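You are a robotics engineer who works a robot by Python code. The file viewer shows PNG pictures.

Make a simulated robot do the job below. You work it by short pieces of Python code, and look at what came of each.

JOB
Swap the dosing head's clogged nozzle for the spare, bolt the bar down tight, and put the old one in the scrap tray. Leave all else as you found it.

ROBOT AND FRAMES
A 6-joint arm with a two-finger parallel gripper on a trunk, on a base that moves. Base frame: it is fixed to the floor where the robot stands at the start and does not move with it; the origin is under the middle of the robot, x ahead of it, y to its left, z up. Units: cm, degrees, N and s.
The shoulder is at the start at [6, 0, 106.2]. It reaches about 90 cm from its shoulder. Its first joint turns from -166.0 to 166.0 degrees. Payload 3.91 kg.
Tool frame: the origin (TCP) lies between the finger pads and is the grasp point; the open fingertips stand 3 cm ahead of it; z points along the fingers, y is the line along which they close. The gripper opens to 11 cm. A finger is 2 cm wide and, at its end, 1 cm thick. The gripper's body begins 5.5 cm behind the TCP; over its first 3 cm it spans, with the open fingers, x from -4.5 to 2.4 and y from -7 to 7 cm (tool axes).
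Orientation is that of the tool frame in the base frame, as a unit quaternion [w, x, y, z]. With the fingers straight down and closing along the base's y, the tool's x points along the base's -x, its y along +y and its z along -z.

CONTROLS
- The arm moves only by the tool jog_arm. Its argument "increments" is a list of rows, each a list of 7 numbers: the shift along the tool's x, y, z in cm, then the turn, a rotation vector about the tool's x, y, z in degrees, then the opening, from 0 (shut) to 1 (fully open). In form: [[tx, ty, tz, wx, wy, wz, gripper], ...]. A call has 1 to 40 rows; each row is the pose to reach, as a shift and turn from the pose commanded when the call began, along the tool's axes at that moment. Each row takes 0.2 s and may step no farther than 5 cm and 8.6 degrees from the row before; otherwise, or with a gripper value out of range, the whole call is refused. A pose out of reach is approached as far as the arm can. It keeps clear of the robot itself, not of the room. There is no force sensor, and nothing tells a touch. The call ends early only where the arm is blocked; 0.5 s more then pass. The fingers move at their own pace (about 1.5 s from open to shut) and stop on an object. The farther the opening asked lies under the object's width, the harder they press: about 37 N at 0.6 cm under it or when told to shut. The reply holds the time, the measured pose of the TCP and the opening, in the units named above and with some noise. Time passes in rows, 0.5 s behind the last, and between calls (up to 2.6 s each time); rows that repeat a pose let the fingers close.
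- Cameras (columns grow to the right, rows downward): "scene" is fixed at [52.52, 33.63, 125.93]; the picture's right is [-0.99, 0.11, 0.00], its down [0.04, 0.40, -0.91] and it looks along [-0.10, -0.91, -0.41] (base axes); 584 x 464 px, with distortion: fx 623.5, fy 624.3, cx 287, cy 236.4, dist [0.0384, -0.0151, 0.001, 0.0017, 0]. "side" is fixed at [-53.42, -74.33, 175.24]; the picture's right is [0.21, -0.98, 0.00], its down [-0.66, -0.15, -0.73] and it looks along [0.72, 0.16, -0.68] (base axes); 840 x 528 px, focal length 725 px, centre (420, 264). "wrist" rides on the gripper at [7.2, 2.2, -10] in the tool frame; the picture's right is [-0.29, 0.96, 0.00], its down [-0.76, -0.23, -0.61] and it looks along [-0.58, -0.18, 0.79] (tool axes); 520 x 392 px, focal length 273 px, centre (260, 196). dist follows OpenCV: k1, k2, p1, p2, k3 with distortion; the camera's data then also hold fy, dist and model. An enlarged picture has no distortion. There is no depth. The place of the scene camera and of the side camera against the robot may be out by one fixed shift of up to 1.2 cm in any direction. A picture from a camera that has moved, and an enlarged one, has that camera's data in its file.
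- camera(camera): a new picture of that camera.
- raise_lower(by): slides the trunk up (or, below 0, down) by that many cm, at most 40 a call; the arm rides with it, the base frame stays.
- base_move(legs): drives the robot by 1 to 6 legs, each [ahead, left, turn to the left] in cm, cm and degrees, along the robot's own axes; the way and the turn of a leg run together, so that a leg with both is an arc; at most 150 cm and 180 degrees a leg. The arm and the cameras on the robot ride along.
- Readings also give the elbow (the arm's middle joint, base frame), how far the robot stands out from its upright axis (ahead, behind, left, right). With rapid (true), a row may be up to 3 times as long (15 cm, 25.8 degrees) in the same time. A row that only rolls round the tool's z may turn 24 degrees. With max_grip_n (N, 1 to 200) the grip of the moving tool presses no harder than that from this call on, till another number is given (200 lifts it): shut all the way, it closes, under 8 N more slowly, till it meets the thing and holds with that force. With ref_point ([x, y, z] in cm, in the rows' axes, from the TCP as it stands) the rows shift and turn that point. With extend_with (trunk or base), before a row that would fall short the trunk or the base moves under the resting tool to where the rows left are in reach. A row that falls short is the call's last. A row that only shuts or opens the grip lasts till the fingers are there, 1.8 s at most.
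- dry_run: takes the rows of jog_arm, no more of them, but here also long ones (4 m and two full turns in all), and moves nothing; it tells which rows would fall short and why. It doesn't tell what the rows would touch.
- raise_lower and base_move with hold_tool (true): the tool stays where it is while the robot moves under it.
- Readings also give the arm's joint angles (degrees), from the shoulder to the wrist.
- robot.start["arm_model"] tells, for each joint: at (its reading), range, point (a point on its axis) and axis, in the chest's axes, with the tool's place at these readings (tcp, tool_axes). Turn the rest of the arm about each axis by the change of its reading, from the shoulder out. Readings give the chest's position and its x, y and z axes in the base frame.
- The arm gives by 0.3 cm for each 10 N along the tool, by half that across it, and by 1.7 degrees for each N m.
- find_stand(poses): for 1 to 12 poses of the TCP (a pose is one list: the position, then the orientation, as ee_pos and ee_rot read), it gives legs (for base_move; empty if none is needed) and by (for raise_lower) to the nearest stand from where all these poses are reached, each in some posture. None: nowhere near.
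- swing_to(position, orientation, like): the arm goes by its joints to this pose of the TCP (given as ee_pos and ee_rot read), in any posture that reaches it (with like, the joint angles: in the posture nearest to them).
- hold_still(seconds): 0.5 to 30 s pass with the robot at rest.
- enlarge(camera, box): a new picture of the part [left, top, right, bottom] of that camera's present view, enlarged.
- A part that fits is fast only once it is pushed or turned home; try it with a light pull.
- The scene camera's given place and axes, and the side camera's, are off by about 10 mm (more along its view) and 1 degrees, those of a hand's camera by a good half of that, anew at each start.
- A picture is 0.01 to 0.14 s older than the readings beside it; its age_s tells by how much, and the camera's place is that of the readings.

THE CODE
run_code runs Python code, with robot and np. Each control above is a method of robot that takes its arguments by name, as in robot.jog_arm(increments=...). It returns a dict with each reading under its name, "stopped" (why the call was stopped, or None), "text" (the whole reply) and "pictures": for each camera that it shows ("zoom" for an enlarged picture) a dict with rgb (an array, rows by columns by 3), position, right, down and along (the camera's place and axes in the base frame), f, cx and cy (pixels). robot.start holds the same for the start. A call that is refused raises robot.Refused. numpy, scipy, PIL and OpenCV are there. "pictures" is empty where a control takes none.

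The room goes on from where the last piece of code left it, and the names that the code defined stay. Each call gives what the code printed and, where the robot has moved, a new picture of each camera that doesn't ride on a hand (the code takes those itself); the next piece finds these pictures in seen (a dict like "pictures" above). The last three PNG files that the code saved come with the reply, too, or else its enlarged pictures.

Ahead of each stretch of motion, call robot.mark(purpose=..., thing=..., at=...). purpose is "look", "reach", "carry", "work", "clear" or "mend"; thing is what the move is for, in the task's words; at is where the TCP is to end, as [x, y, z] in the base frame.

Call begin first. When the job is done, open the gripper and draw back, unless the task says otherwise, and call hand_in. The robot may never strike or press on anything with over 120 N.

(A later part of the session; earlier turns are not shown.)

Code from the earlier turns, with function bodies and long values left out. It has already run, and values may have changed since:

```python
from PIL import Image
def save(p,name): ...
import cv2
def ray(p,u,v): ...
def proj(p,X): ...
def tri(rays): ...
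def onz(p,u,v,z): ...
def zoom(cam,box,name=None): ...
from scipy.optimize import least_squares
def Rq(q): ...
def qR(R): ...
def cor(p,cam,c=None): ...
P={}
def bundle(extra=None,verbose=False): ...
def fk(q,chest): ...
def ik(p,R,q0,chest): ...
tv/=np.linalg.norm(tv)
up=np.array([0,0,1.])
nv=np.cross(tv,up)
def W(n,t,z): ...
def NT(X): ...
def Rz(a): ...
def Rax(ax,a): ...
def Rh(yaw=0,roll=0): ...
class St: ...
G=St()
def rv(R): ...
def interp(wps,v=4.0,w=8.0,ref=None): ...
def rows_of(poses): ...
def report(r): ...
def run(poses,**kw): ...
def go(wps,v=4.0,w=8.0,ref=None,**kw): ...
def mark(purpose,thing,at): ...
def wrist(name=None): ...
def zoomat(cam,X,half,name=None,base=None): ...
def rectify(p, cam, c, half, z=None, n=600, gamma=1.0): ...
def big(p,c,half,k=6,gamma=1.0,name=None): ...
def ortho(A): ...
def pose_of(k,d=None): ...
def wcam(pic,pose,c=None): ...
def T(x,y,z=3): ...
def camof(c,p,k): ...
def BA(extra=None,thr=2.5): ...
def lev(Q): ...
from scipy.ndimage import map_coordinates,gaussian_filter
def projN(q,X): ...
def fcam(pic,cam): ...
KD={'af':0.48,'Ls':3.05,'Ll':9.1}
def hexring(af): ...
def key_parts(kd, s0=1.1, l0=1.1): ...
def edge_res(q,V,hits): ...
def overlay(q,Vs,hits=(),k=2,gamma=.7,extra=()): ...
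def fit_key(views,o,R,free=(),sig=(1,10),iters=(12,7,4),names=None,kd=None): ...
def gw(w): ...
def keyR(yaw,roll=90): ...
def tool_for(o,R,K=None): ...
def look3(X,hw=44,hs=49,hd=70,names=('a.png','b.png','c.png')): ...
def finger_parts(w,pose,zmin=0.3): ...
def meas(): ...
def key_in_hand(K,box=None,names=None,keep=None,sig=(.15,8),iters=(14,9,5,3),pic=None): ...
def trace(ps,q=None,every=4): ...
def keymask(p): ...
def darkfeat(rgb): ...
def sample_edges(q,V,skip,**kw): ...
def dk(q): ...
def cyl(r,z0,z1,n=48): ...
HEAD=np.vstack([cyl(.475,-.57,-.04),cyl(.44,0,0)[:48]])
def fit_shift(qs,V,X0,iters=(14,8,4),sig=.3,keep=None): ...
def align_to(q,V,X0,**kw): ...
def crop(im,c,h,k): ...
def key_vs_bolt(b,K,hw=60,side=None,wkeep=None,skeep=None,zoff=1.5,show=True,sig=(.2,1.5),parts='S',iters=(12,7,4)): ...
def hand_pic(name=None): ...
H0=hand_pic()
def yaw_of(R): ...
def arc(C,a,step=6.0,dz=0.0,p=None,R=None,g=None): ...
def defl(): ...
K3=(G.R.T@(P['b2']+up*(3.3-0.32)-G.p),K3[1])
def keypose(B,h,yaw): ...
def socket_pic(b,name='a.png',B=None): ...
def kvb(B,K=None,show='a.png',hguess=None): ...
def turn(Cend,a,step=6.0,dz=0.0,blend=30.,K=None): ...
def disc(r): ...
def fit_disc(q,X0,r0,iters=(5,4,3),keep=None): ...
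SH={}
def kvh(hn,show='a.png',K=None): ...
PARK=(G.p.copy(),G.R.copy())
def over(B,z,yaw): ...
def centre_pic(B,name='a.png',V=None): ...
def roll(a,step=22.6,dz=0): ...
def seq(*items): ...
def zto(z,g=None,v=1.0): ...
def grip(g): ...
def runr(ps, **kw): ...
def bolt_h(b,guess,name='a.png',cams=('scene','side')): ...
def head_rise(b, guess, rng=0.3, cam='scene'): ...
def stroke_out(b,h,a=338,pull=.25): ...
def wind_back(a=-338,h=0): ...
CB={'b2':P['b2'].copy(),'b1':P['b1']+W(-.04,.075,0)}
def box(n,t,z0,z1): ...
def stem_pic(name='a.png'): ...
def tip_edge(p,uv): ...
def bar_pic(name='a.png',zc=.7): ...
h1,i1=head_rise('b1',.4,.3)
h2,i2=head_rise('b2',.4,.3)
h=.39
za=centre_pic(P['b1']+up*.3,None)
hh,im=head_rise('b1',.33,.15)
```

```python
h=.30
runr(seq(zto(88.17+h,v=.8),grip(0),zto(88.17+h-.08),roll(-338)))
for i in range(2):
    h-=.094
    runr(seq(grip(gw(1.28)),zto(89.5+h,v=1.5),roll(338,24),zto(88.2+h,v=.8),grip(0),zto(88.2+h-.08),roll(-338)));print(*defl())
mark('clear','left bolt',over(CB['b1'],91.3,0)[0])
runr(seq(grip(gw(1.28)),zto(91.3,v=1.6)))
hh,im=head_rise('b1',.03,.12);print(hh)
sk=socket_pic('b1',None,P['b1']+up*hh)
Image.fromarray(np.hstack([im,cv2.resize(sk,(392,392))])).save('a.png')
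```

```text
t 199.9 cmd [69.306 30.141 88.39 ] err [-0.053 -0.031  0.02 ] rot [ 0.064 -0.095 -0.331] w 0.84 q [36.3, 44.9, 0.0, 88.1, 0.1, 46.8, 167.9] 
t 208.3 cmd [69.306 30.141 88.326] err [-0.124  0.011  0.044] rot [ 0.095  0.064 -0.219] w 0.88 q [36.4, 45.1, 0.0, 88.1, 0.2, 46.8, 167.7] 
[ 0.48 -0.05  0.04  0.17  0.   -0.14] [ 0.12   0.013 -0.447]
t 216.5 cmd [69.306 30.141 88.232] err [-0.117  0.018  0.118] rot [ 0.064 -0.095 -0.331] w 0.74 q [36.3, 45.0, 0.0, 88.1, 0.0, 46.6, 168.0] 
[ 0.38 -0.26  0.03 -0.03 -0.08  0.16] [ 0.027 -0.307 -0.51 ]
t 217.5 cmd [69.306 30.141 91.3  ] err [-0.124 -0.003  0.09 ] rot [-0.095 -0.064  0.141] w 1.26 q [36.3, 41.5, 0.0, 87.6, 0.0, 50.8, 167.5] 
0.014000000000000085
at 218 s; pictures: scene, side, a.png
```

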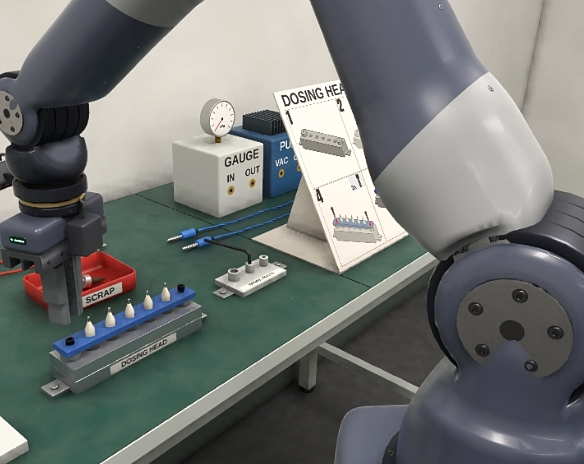

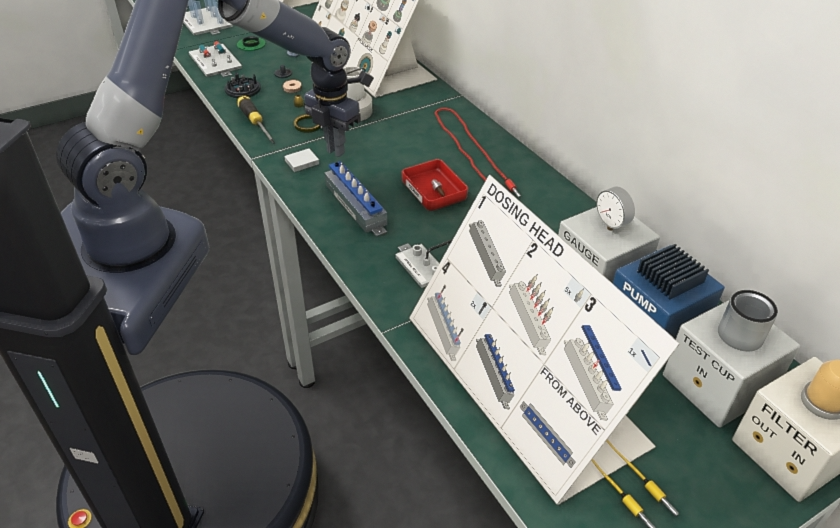

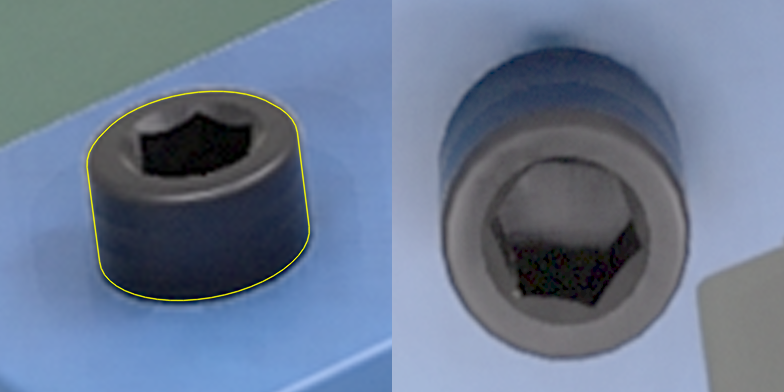

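```python
HEX={'b1':23.1}
mark('reach','right bolt',over(CB['b2'],88.6,0)[0])
p0=G.p.copy();p1=over(CB['b2'],91.3,0)[0];n=14
ps=[(p0+(p1-p0)*min(1,i/(n-2)),Rh(-158+318*i/n),G.g) for i in range(1,n+1)]
ps+=[(*over(CB['b2'],90.4,160),G.g),(*over(CB['b2'],89.7,160),G.g)]
r=runr(ps,rapid=True)
z=centre_pic(P['b2']+up*.42,'a.png')
```

```text
t 221.1 cmd [69.273 13.736 89.7  ] err [-0.119  0.051  0.13 ] rot [0.112 0.026 0.035] w 1.26 q [56.6, 43.5, 0.0, 87.6, 0.0, 48.9, -170.7]
at 221 s; pictures: scene, side, a.png
```

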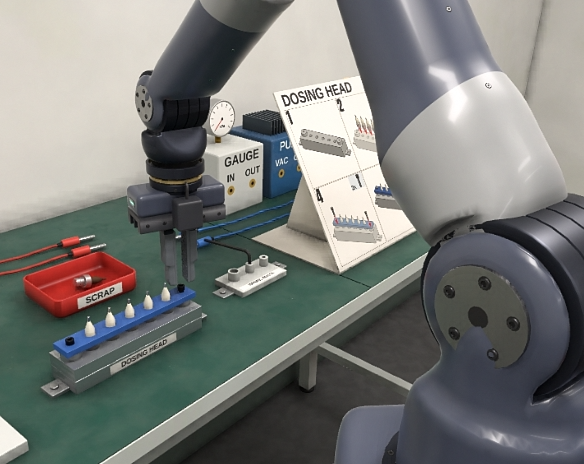

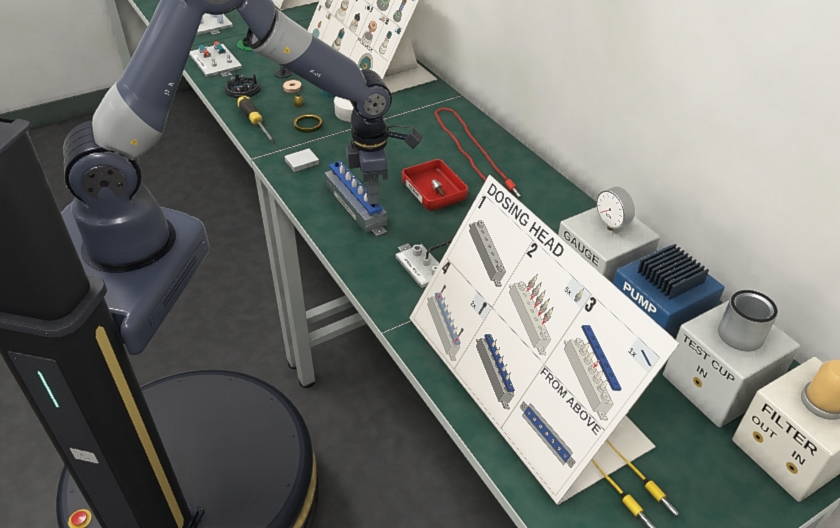

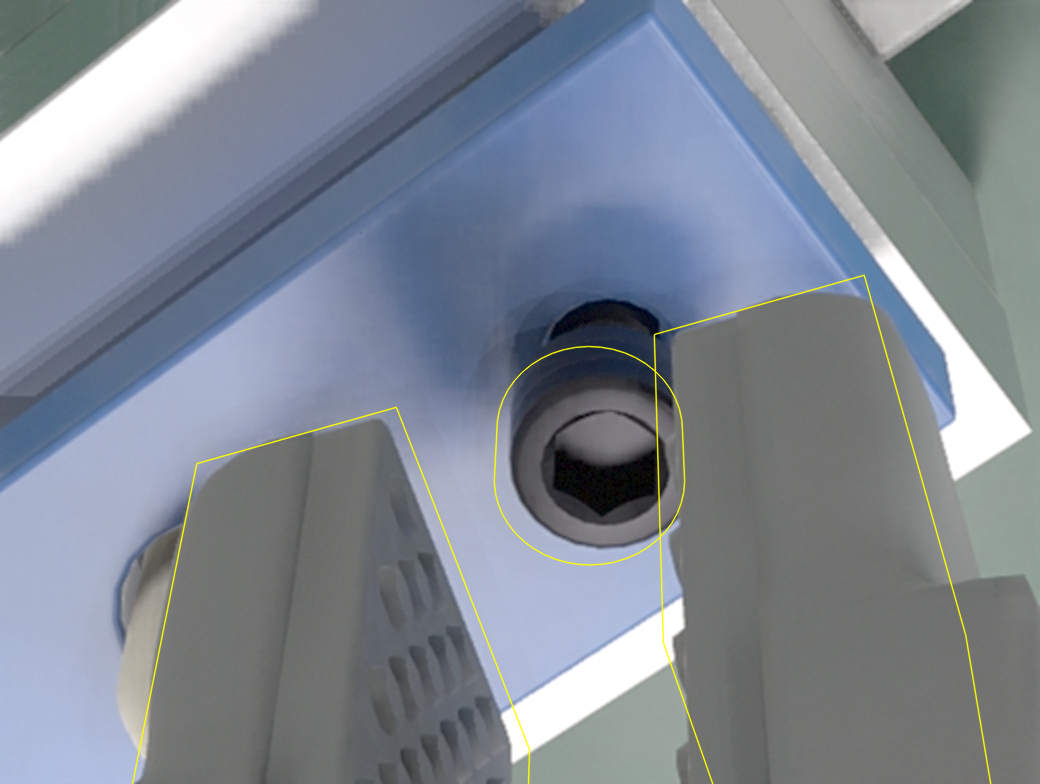

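```python
CB['b2']=P['b2']+W(0,-.05,0)
mark('work','right bolt',over(CB['b2'],88.4,0)[0])
h=.39
runr(seq((over(CB['b2'],89.1,0)[0],None),zto(88.17+h,v=.6),grip(0),zto(88.17+h-.14),roll(-338)));print(*defl())
runr(seq(grip(gw(1.28)),zto(89.5+h,v=1.5),roll(338,24)))
hh,im=head_rise('b2',.33,.15);print(hh)
Image.fromarray(im).save('a.png')
```

```text
t 226.0 cmd [69.273 13.686 88.42 ] err [-0.004  0.032  0.1  ] rot [ 0.     0.    -0.361] w 0.86 q [56.8, 45.0, 0.0, 87.9, 0.1, 47.1, 167.5] 
[ 0.35 -0.14  0.04  0.07  0.08  0.18] [ 0.05  -0.025 -0.578]
t 230.1 cmd [69.273 13.686 89.89 ] err [ 0.097 -0.165  0.14 ] rot [-0.137  0.086  0.035] w 1.27 q [56.8, 43.4, 0.0, 87.2, -0.1, 49.5, -170.7] 
0.3320000000000002
at 230 s; pictures: scene, side, a.png
```

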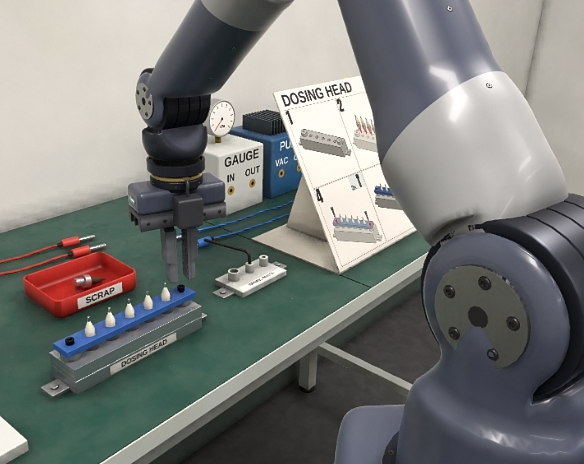

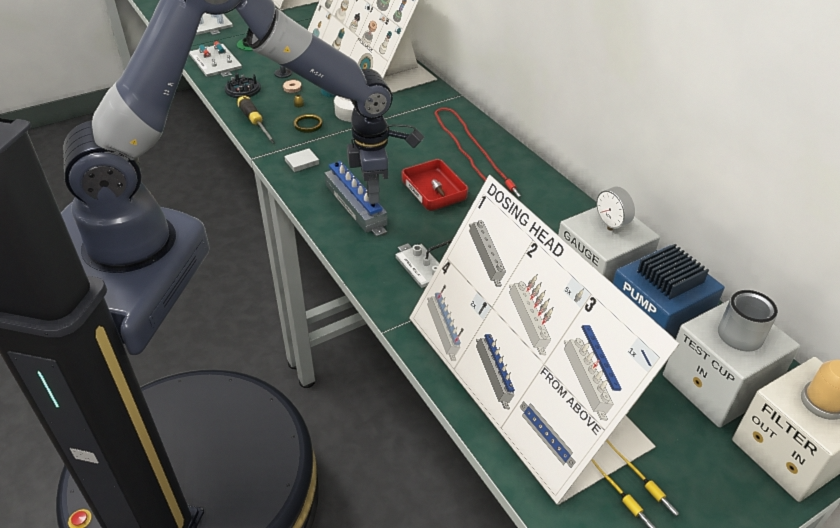

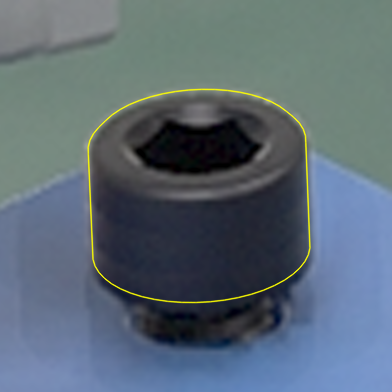

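```python
h=.30
runr(seq(zto(88.17+h,v=.8),grip(0),zto(88.17+h-.08),roll(-338)))
for i in range(2):
    h-=.094
    runr(seq(grip(gw(1.28)),zto(89.5+h,v=1.5),roll(338,24),zto(88.2+h,v=.8),grip(0),zto(88.2+h-.08),roll(-338)));print(*defl())
mark('clear','right bolt',over(CB['b2'],91.3,0)[0])
runr(seq(grip(gw(1.28)),zto(91.3,gw(1.7),v=1.6)))
hh,im=head_rise('b2',.04,.12);print(hh)
sk=socket_pic('b2',None,P['b2']+up*.03)
Image.fromarray(np.hstack([im,cv2.resize(sk,(392,392))])).save('a.png')
# the parked key
qs=dk(fcam(zoom('scene',[195,215,295,295]),'scene'));qs['position']=qs['position']-SH['h1','scene']
qd=dk(fcam(zoom('side',[400,220,480,285]),'side'));qd['position']=qd['position']-SH['h1','side']
o0=P['h1']+up*1.95+nv*.1;R_=Rax(Rz(5)@tv,4)@keyR(5)
o,R,_=fit_key([(qs,'SL',lambda c,X:X[2]>82.7),(qd,'SL',lambda c,X:X[2]>82.7 and NT(X)[0]<75.5)],o0,R_,sig=(.2,3),iters=(14,9,5,3),names=['b.png','c.png'])
print(NT(o),[NT(c) for c in R.T]);KP=(o,R)
```

```text
t 234.8 cmd [69.273 13.686 88.39 ] err [-0.125  0.051  0.11 ] rot [ 0.302 -0.117 -0.149] w 0.84 q [56.9, 45.0, 0.0, 87.9, 0.4, 47.0, 167.0] 
t 243.4 cmd [69.273 13.686 88.326] err [-0.168  0.093 -0.136] rot [ 0.105  0.046 -0.405] w 0.86 q [56.9, 45.3, 0.0, 87.8, 0.3, 46.9, 167.4] 
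[ 0.45  0.05 -0.07  0.27  0.01  0.08] [ 0.194 -0.053 -0.715]
t 251.7 cmd [69.273 13.686 88.232] err [ 0.04  -0.095  0.068] rot [ 0.361  0.035 -0.149] w 0.86 q [56.9, 45.4, 0.0, 87.7, 0.5, 47.0, 166.9] 
[ 0.45  0.04 -0.18  0.47  0.23 -0.42] [ 0.356  0.016 -0.351]
t 252.9 cmd [69.273 13.686 91.3  ] err [-0.215 -0.099 -0.04 ] rot [ 0.093 -0.21   0.107] w 1.74 q [56.9, 41.7, 0.0, 87.6, 0.1, 50.4, 166.9] 
0.04800000000000011
med res 0.5152502341083789 117 {'af': 0.47, 'Ls': 3.3, 'Ll': 9.15}
[72.22  -2.598 84.307] [array([-0.073,  0.053, -0.996]), array([ 0.994,  0.083, -0.069]), array([ 0.079, -0.995, -0.058])]
at 253 s; pictures: scene, side, a.png, b.png, c.png
```

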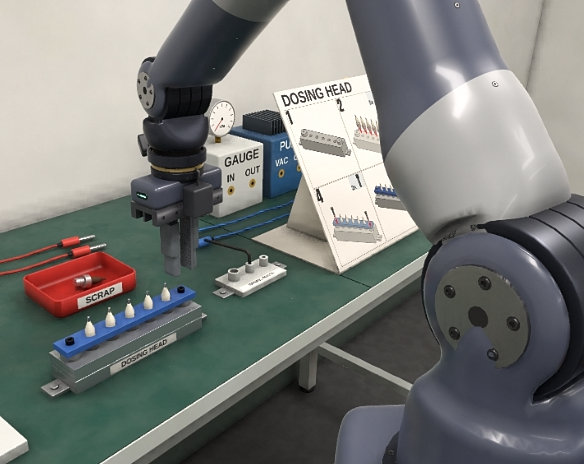

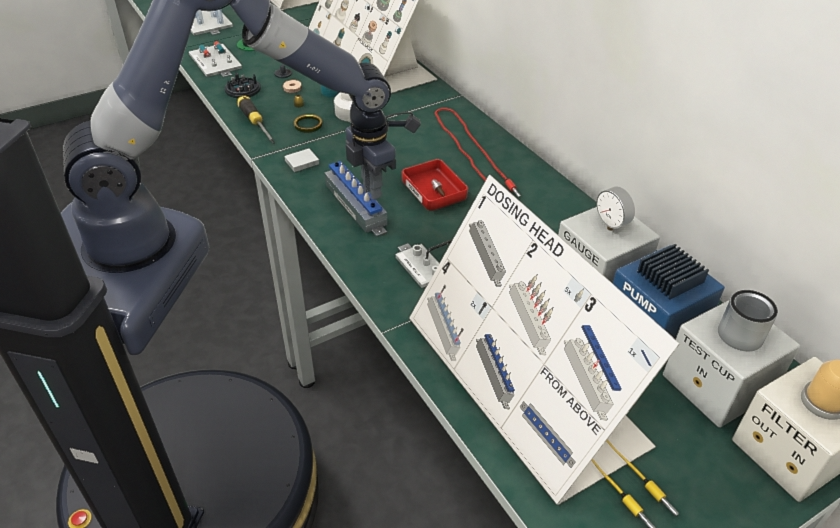

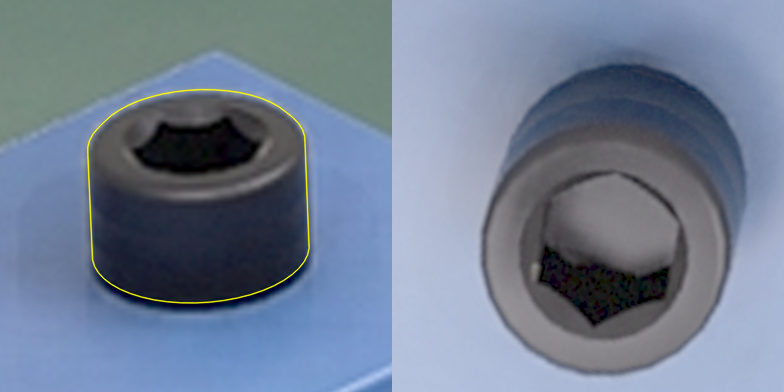

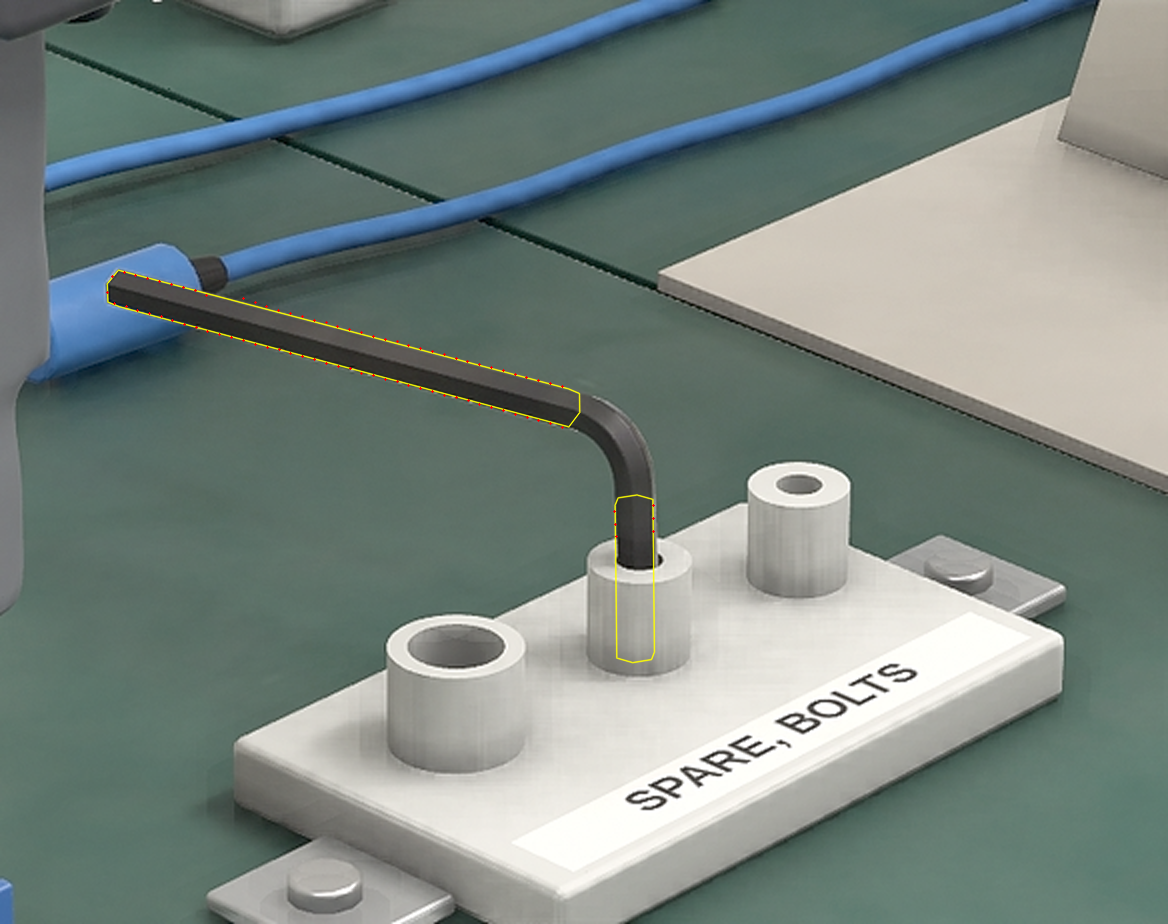

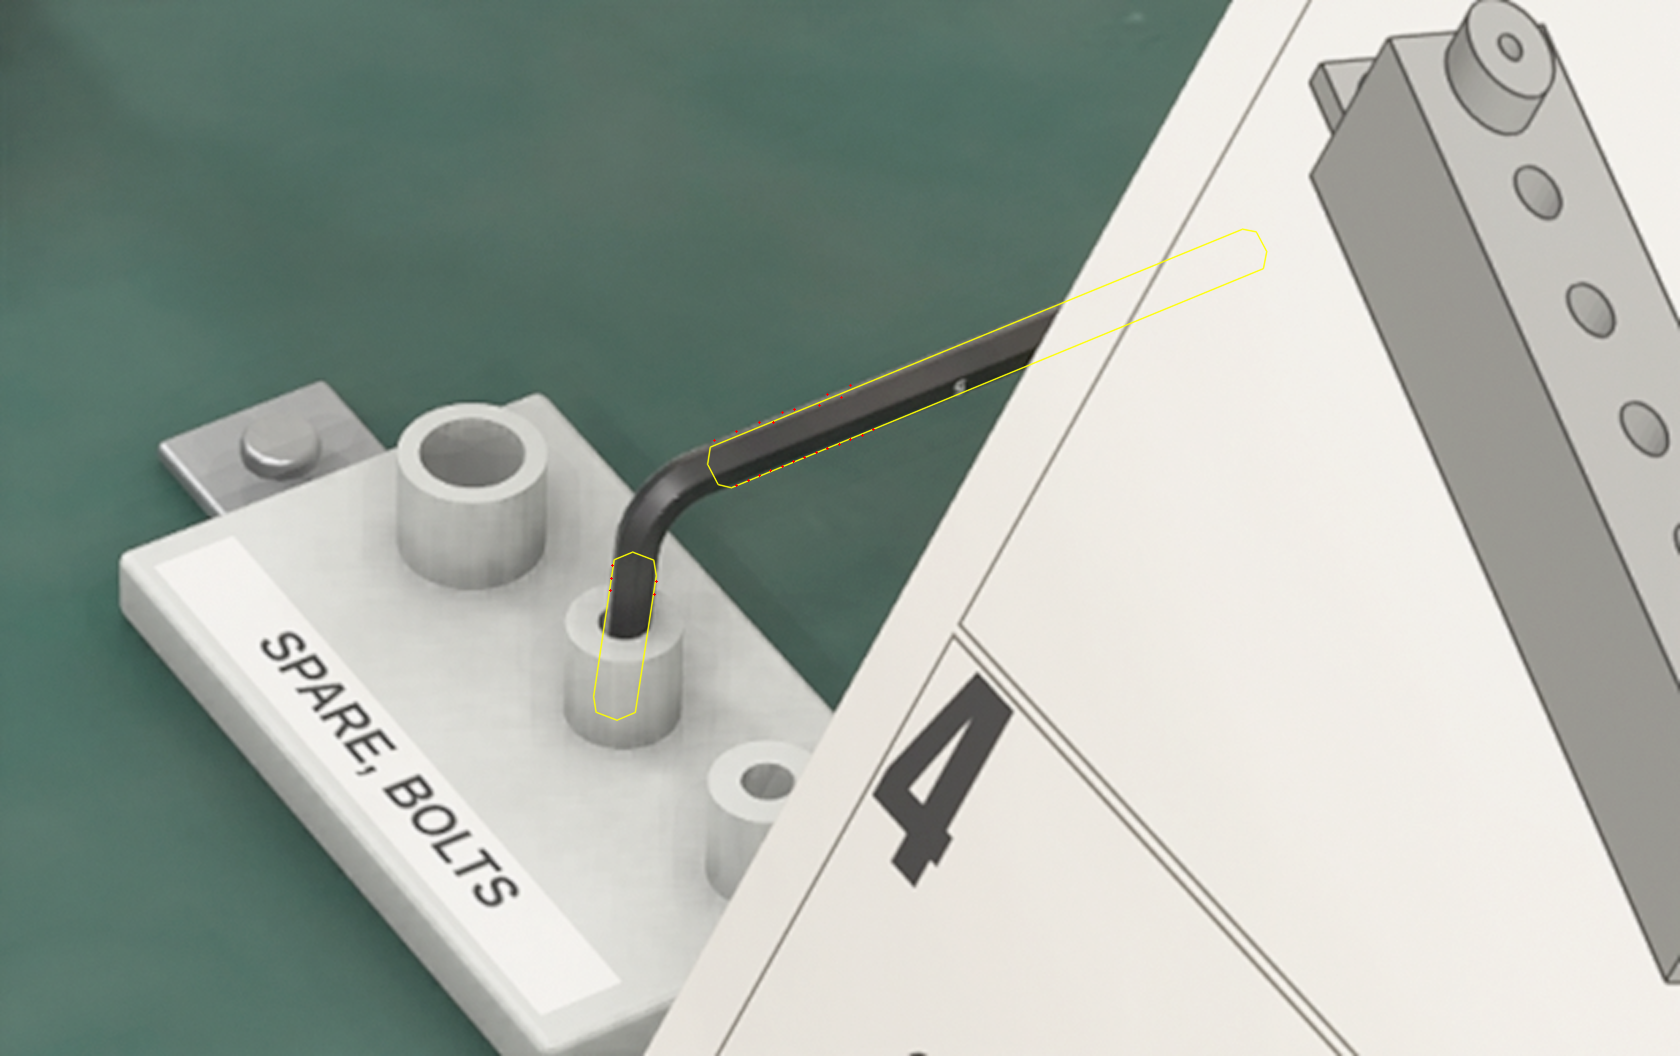

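```python
HEX['b2']=53.3
K3=(np.array([3.68,0,1.7]),K3[1])
Rk_=Rax(Rz(4.8)@tv,4.0)@keyR(4.8)
ko_=P['h1']+W(.19,-.01,1.9)
tg=tool_for(ko_,Rk_,K3);print(NT(tg[0]),NT(PARK[0]))
mark('reach','hex key',tg[0])
ps=interp([(W(71,9,92),Rh(-100),gw(1.7)),(tg[0]+up*4.5,Rh(-15),gw(1.7)),(tg[0]+up*2.2,tg[1],gw(1.7),1.5)],w=15)
r=runr(ps,rapid=True)
r=go([(*tg,gw(1.7),.8)])
z=hand_pic();qz=wcam(z,(G.p,G.R))
Image.fromarray(overlay(qz,[ko_+V@Rk_.T for V in key_parts(KD).values()]+finger_parts(G.r['grip_width'],(G.p,G.R)))).save('a.png')
```

```text
[75.977 -2.217 85.741] [75.645 -2.231 85.955]
t 256.8 cmd [75.977 -2.217 87.941] err [-0.016 -0.018 -0.061] rot [-0.078  0.125  0.247] w 1.74 q [70.4, 60.9, 0.0, 56.4, -2.2, 66.3, -28.5] 
t 257.9 cmd [75.977 -2.217 85.741] err [-0.1   -0.118  0.079] rot [0.069 0.072 0.095] w 1.74 q [70.5, 63.0, 0.0, 56.4, -2.2, 64.2, -28.5]
at 258 s; pictures: scene, side, a.png
```

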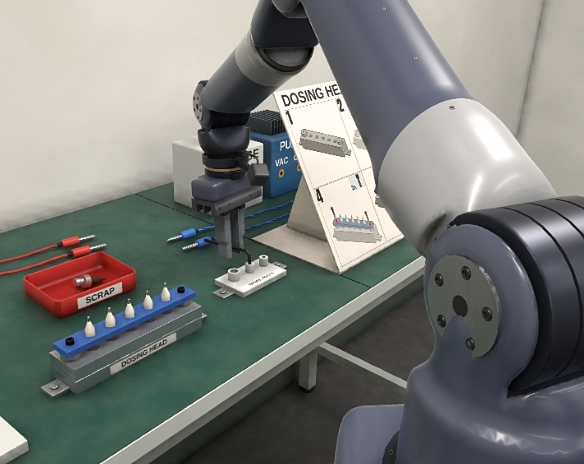

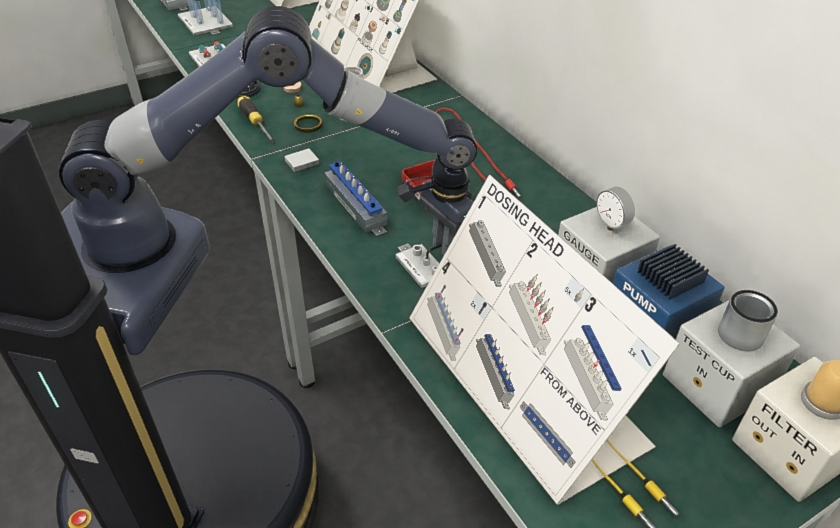

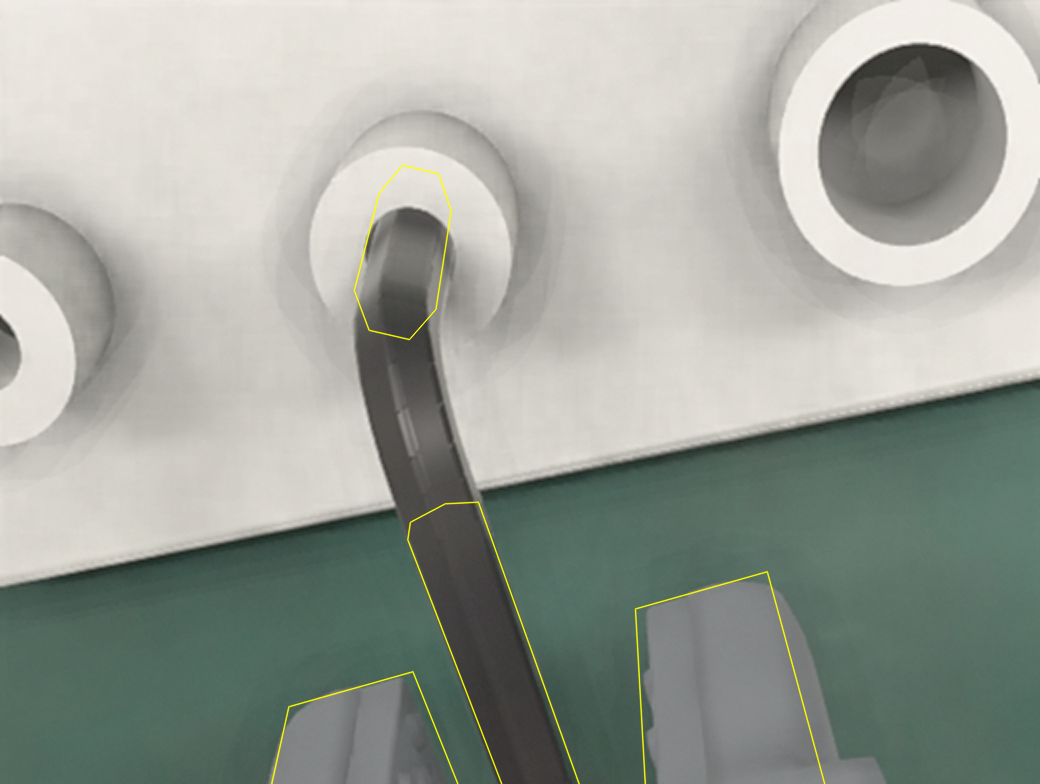

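```python
B1=P['b1']+up*.03
mark('carry','hex key',keypose(B1,.3,83.1)[0])
r=go([(None,None,0),(*keypose(P['h1'],-.7,4.8),0,.5),(*keypose(P['h1'],.8,4.8),0,.6),(*keypose(W(72.2,2,85.6),2.3,12),0,2.5),(*keypose(B1+W(1.0,-2,0),2.7,80),0,3.6),(*keypose(B1+W(-.09,.07,0),1.5,83.1),0,1.5),(*keypose(B1+W(-.09,.07,0),.3,83.1),0,.6)])
SH['B','scene']=0
def kvb2(b,dz,show='a.png',K=None):
    K=K or K3;B=P[b]+up*dz;o0=G.p+G.R@K[0];R_=G.R@K[1];qs=[]
    for cam,h in(('scene',49),('side',70)):
        q=dk(fcam(zoomat(cam,B+up*1.8,h),cam));q['position']=q['position']-SH[b,cam];qs.append(q)
    V0=o0+key_parts(KD)['S']@R_.T;x=np.zeros(3)
    for rng in(9,6,3):
        Hs=[]
        for q in qs:
            hull=cv2.convexHull(projN(q,HEAD+B).astype('f4'))
            Hs.append((q,sample_edges(q,V0+x,lambda a,b:(a<6)==(b<6),rng=rng,step=3,keep=lambda c,X:cv2.pointPolygonTest(hull,(float(c[0]),float(c[1])),True)<-4 and X[2]<B[2]+1.5)))
        x=least_squares(lambda x:np.concatenate([edge_res(q,V0+x,h) for q,h in Hs]+[x/[.3,.3,.002]]),x,loss='cauchy').x
    tip=o0+R_[:,0]*KD['Ls']+x;print('tip-bolt',NT(tip-B),[len(h) for q,h in Hs]);ims=[]
    for q in qs:
        k=max(2,int(round(150/(q['f']/np.linalg.norm(B-q['position'])))))
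        ims.append(crop(overlay(q,[V0+x,HEAD+B],k=k,extra=[B]),projN(q,B+up*1.0)[0],290,k))
    ims.append(cv2.resize((255*(hand_pic()['rgb'][:,50:442]/255.)**.6).astype('u1'),(580,580)))
    if show: Image.fromarray(np.hstack(ims)).save(show)
    return tip-B
d=kvb2('b1',.03)
```

```text
t 263.6 cmd [69.698 33.789 90.966] err [-0.044  0.046  0.024] rot [0.099 0.207 0.036] w 0.39 q [32.1, 43.4, 0.0, 84.9, 0.2, 52.0, -69.4] 
tip-bolt [-0.06   0.003  0.3  ] [34, 15]
at 264 s; pictures: scene, side, a.png
```

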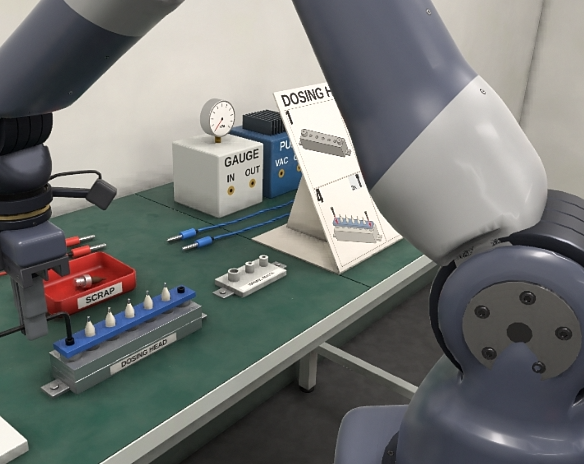

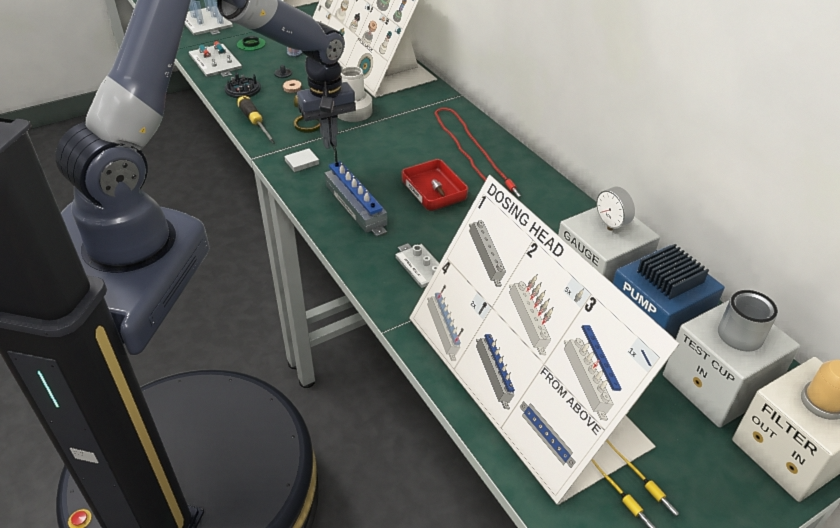

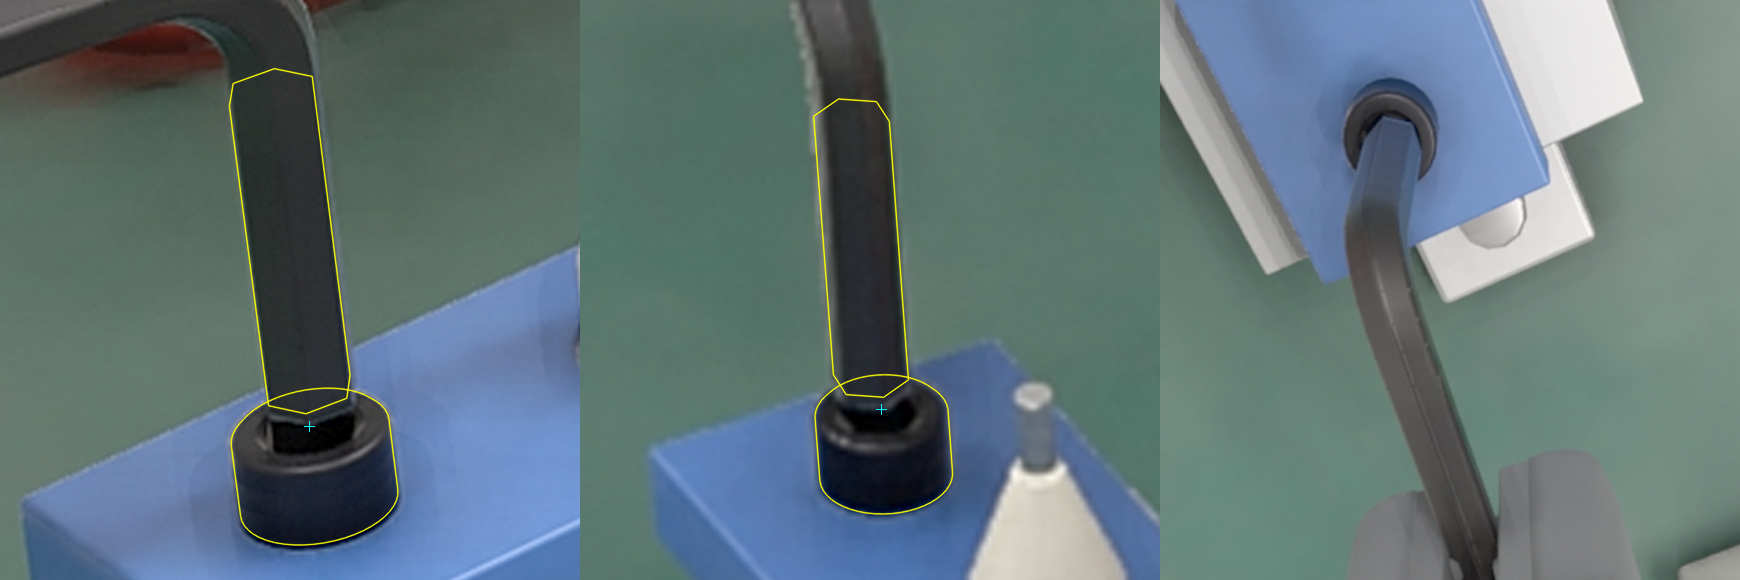

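```python
mark('work','left bolt',G.p+W(.06,0,-.58))
r=go([(G.p+W(.06,0.005,-.15),None,0,.2),(G.p+W(.06,0.005,-.58),None,0,.2)]);print(*defl())
d=kvb2('b1',.03);Hs1=hand_pic()
Image.fromarray((255*(np.hstack([H0['rgb'],Hs1['rgb']])/255.)**.6).astype('u1')).save('b.png')
```

```text
t 264.7 cmd [69.758 33.794 90.386] err [-0.138 -0.051  0.064] rot [0.099 0.207 0.036] w 0.39 q [32.1, 44.1, 0.0, 84.9, 0.3, 51.3, -69.4] 
[ 0.43 -0.02 -0.17  0.27  0.48 -0.4 ] [ 0.132  0.336 -0.198]
tip-bolt [-0.002  0.    -0.28 ] [36, 17]
at 265 s; pictures: scene, side, a.png, b.png
```

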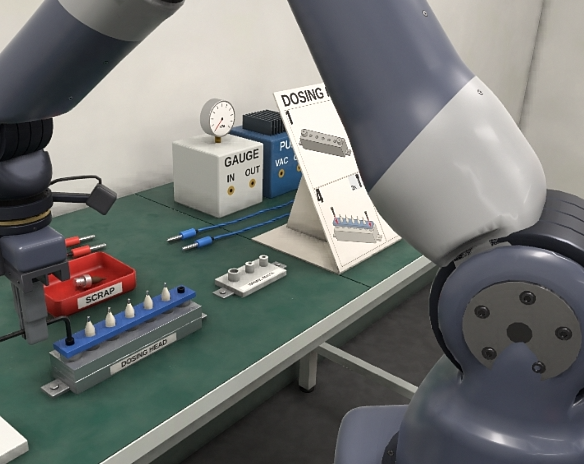

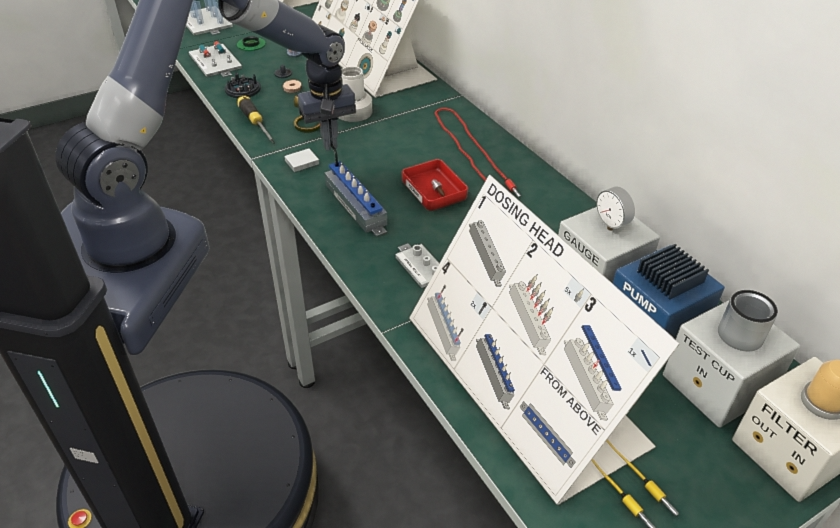

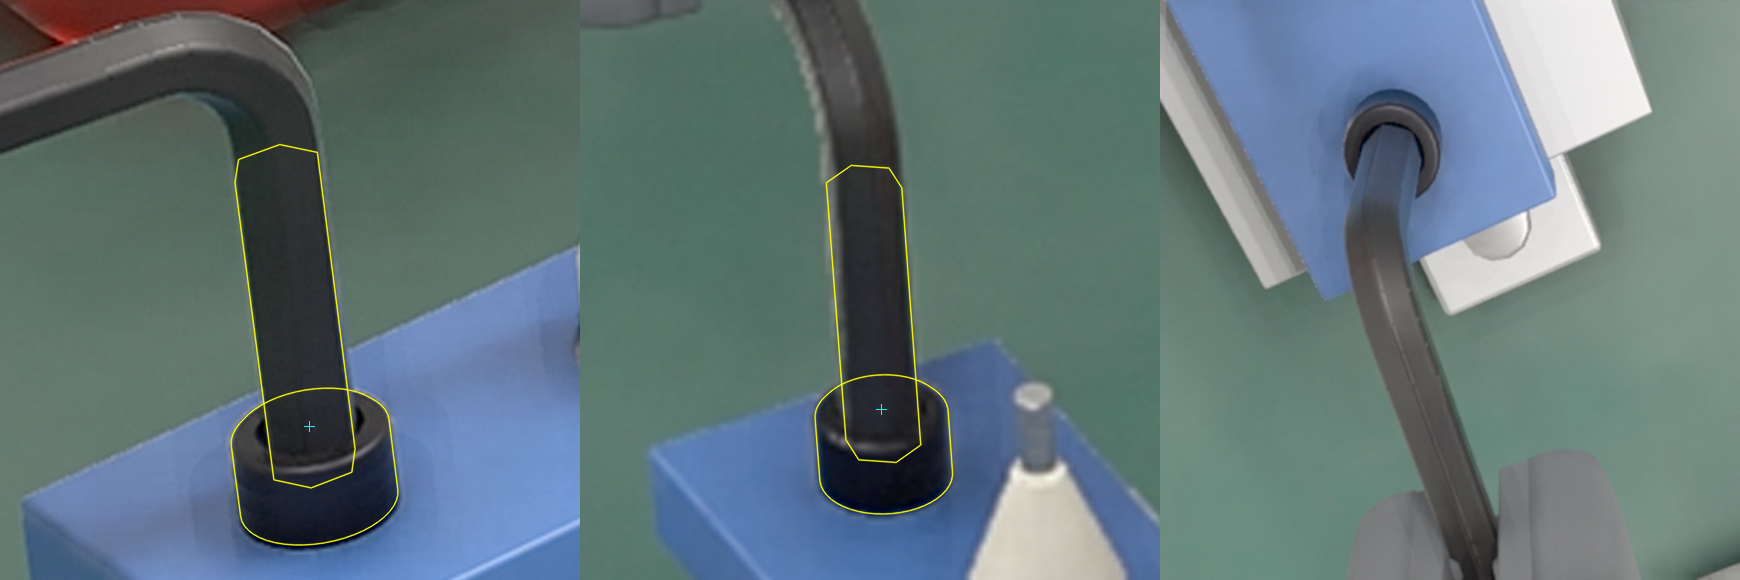

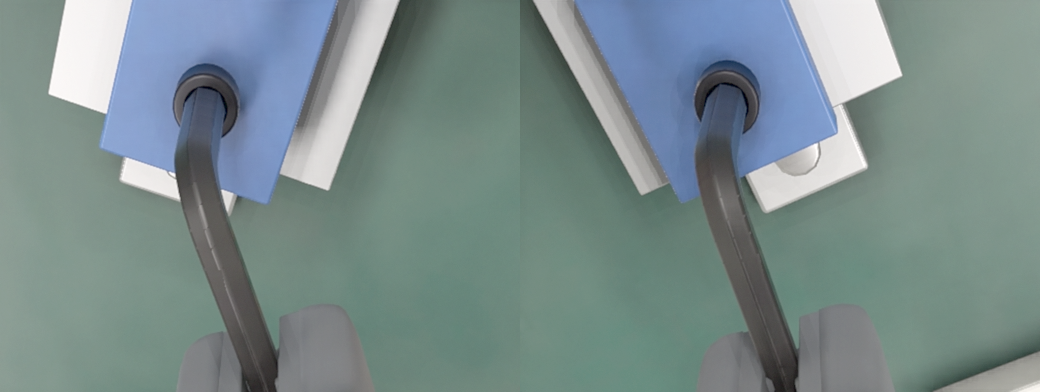

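```python
def key_shift(ref,pic):
    def edges(p,y0,y1):
        f=gaussian_filter(darkfeat(p['rgb'])[...,0],1);out=[]
        for y in range(y0,y1,4):
            row=f[y];xc=int(np.interp(y,[150,200,250,300],[197,205,222,240]));xs=np.arange(xc-45,xc+45)
            w=np.clip(25-row[xs],0,None);out.append(xs@w/max(w.sum(),1e-6))
        return np.array(out)
    return round(float(np.median(edges(pic,215,290)-edges(ref,215,290))),1)
def tighten(C,steps,ref,stop=.8):
    ims=[]
    for a in steps:
        ps=turn(C,-a,step=6 if a>12 else 4,dz=-a/3600,blend=max(a,1));r=run(ps);p=hand_pic()
        d=defl();e=NT(rv(Rq(r['ee_rot'])@G.R.T))[2]
        print('   yaw',round(yaw_of(G.R),1),'lag',round(e,2),round(d[1][2]+.3,2),d[0],'keyshift',key_shift(ref,p));ims.append(p['rgb'][:,120:340])
        if r['grip_width']>.45 or e>stop: break
    Image.fromarray((255*(np.hstack([ref['rgb'][:,120:340]]+ims[-6:])/255.)**.6).astype('u1')).save('a.png')
C1=P['b1']+W(-.06,.065,0)
mark('work','left bolt',arc(C1,-100)[-1][0])
tighten(C1,[66,10,8,8,8],Hs1)
print(head_rise('b1',0,.1)[0])
```

```text
t 267.3 cmd [72.803 31.213 90.368] err [ 0.021 -0.042  0.092] rot [ 0.196  0.12  -0.268] w 0.39 q [35.9, 46.9, 0.0, 79.3, 0.2, 53.9, -6.9] 
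   yaw 17.1 lag -0.27 -0.13 [ 0.49 -0.02 -0.29  0.17  0.41 -0.16] keyshift 0.1
t 268.2 cmd [72.938 30.585 90.365] err [-0.019 -0.106  0.075] rot [0.205 0.102 0.158] w 0.39 q [36.6, 46.8, 0.0, 79.5, 0.2, 53.7, 2.1] 
   yaw 7.1 lag 0.16 0.17 [ 0.45 -0.15 -0.04  0.17  0.19 -0.42] keyshift 0.2
t 269.2 cmd [72.965 30.073 90.363] err [-0.033 -0.067  0.067] rot [0.018 0.256 0.026] w 0.39 q [37.2, 46.9, 0.0, 79.5, 0.1, 53.9, 9.6] 
   yaw -0.9 lag 0.03 0.13 [ 0.46  0.01 -0.17  0.07  0.45 -0.34] keyshift -0.1
t 269.9 cmd [72.922 29.561 90.36 ] err [-0.11  -0.038  0.18 ] rot [ 0.145 -0.072  0.181] w 0.39 q [37.7, 46.5, 0.0, 80.1, 0.2, 53.2, 17.0] 
   yaw -8.9 lag 0.18 0.17 [ 0.39 -0.25  0.15  0.17 -0.11 -0.36] keyshift -0.2
t 270.6 cmd [72.807 29.061 90.358] err [-0.116 -0.063  0.122] rot [ 0.029 -0.111  0.335] w 0.39 q [38.1, 46.2, 0.0, 80.6, -0.1, 52.9, 24.6] 
   yaw -16.9 lag 0.33 0.35 [ 0.23 -0.33  0.22 -0.13 -0.19 -0.21] keyshift 0.2
-0.007999999999999934
at 271 s; pictures: scene, side, a.png
```

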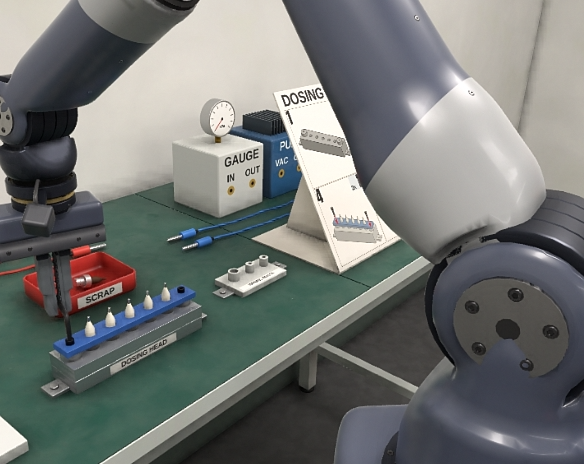

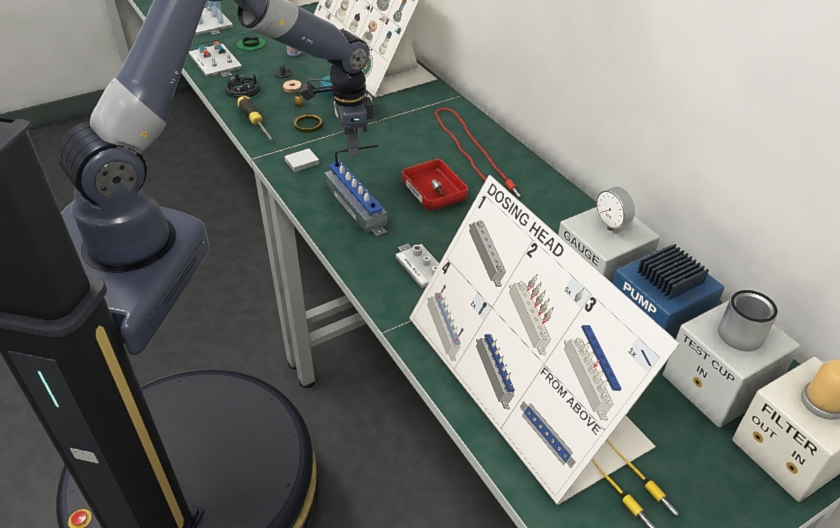

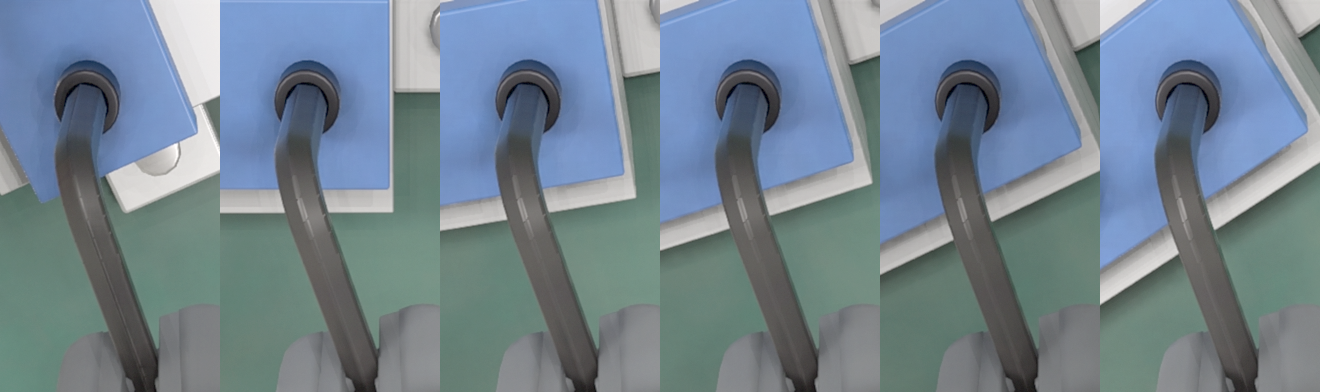

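```python
mark('work','left bolt',arc(C1,-30)[-1][0])
tighten(C1,[7,7,7,7,7],Hs1,stop=.75)
print(head_rise('b1',0,.1)[0])
```

```text
t 271.3 cmd [72.65  28.64  90.356] err [-0.082  0.045  0.104] rot [ 0.065 -0.338  0.311] w 0.39 q [38.7, 45.9, 0.0, 81.3, 0.0, 52.4, 31.1] 
   yaw -23.9 lag 0.31 0.19 [ 0.37 -0.39  0.43 -0.03 -0.45 -0.25] keyshift 0.2
t 272.1 cmd [72.444 28.241 90.354] err [-0.08  -0.068  0.096] rot [ 0.158 -0.326  0.09 ] w 0.39 q [39.1, 45.7, 0.0, 81.7, 0.1, 52.3, 37.6] 
   yaw -30.9 lag 0.09 0.23 [ 0.34 -0.3   0.25  0.07 -0.26 -0.32] keyshift 2.4
t 272.7 cmd [72.19  27.87  90.352] err [-0.127  0.066  0.178] rot [-0.091 -0.351  0.18 ] w 0.39 q [39.4, 45.3, 0.0, 82.4, -0.1, 51.9, 44.3] 
   yaw -37.9 lag 0.18 0.35 [ 0.25 -0.36  0.27 -0.13 -0.33 -0.22] keyshift 4.1
t 273.5 cmd [71.893 27.533 90.35 ] err [-0.079  0.031  0.14 ] rot [ 0.    -0.     0.208] w 0.39 q [39.8, 45.1, 0.0, 82.9, -0.1, 51.9, 50.9] 
   yaw -44.9 lag 0.21 0.35 [ 0.29 -0.18  0.02 -0.13  0.05 -0.26] keyshift 1.5
t 274.3 cmd [71.557 27.235 90.349] err [-0.029  0.008  0.061] rot [-0.133 -0.337  0.476] w 0.39 q [40.0, 44.5, 0.0, 84.0, -0.3, 51.2, 57.7] 
   yaw -51.9 lag 0.48 0.48 [ 0.18 -0.36  0.3  -0.33 -0.25 -0.15] keyshift 1.1
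-0.007999999999999934
at 274 s; pictures: scene, side, a.png
```

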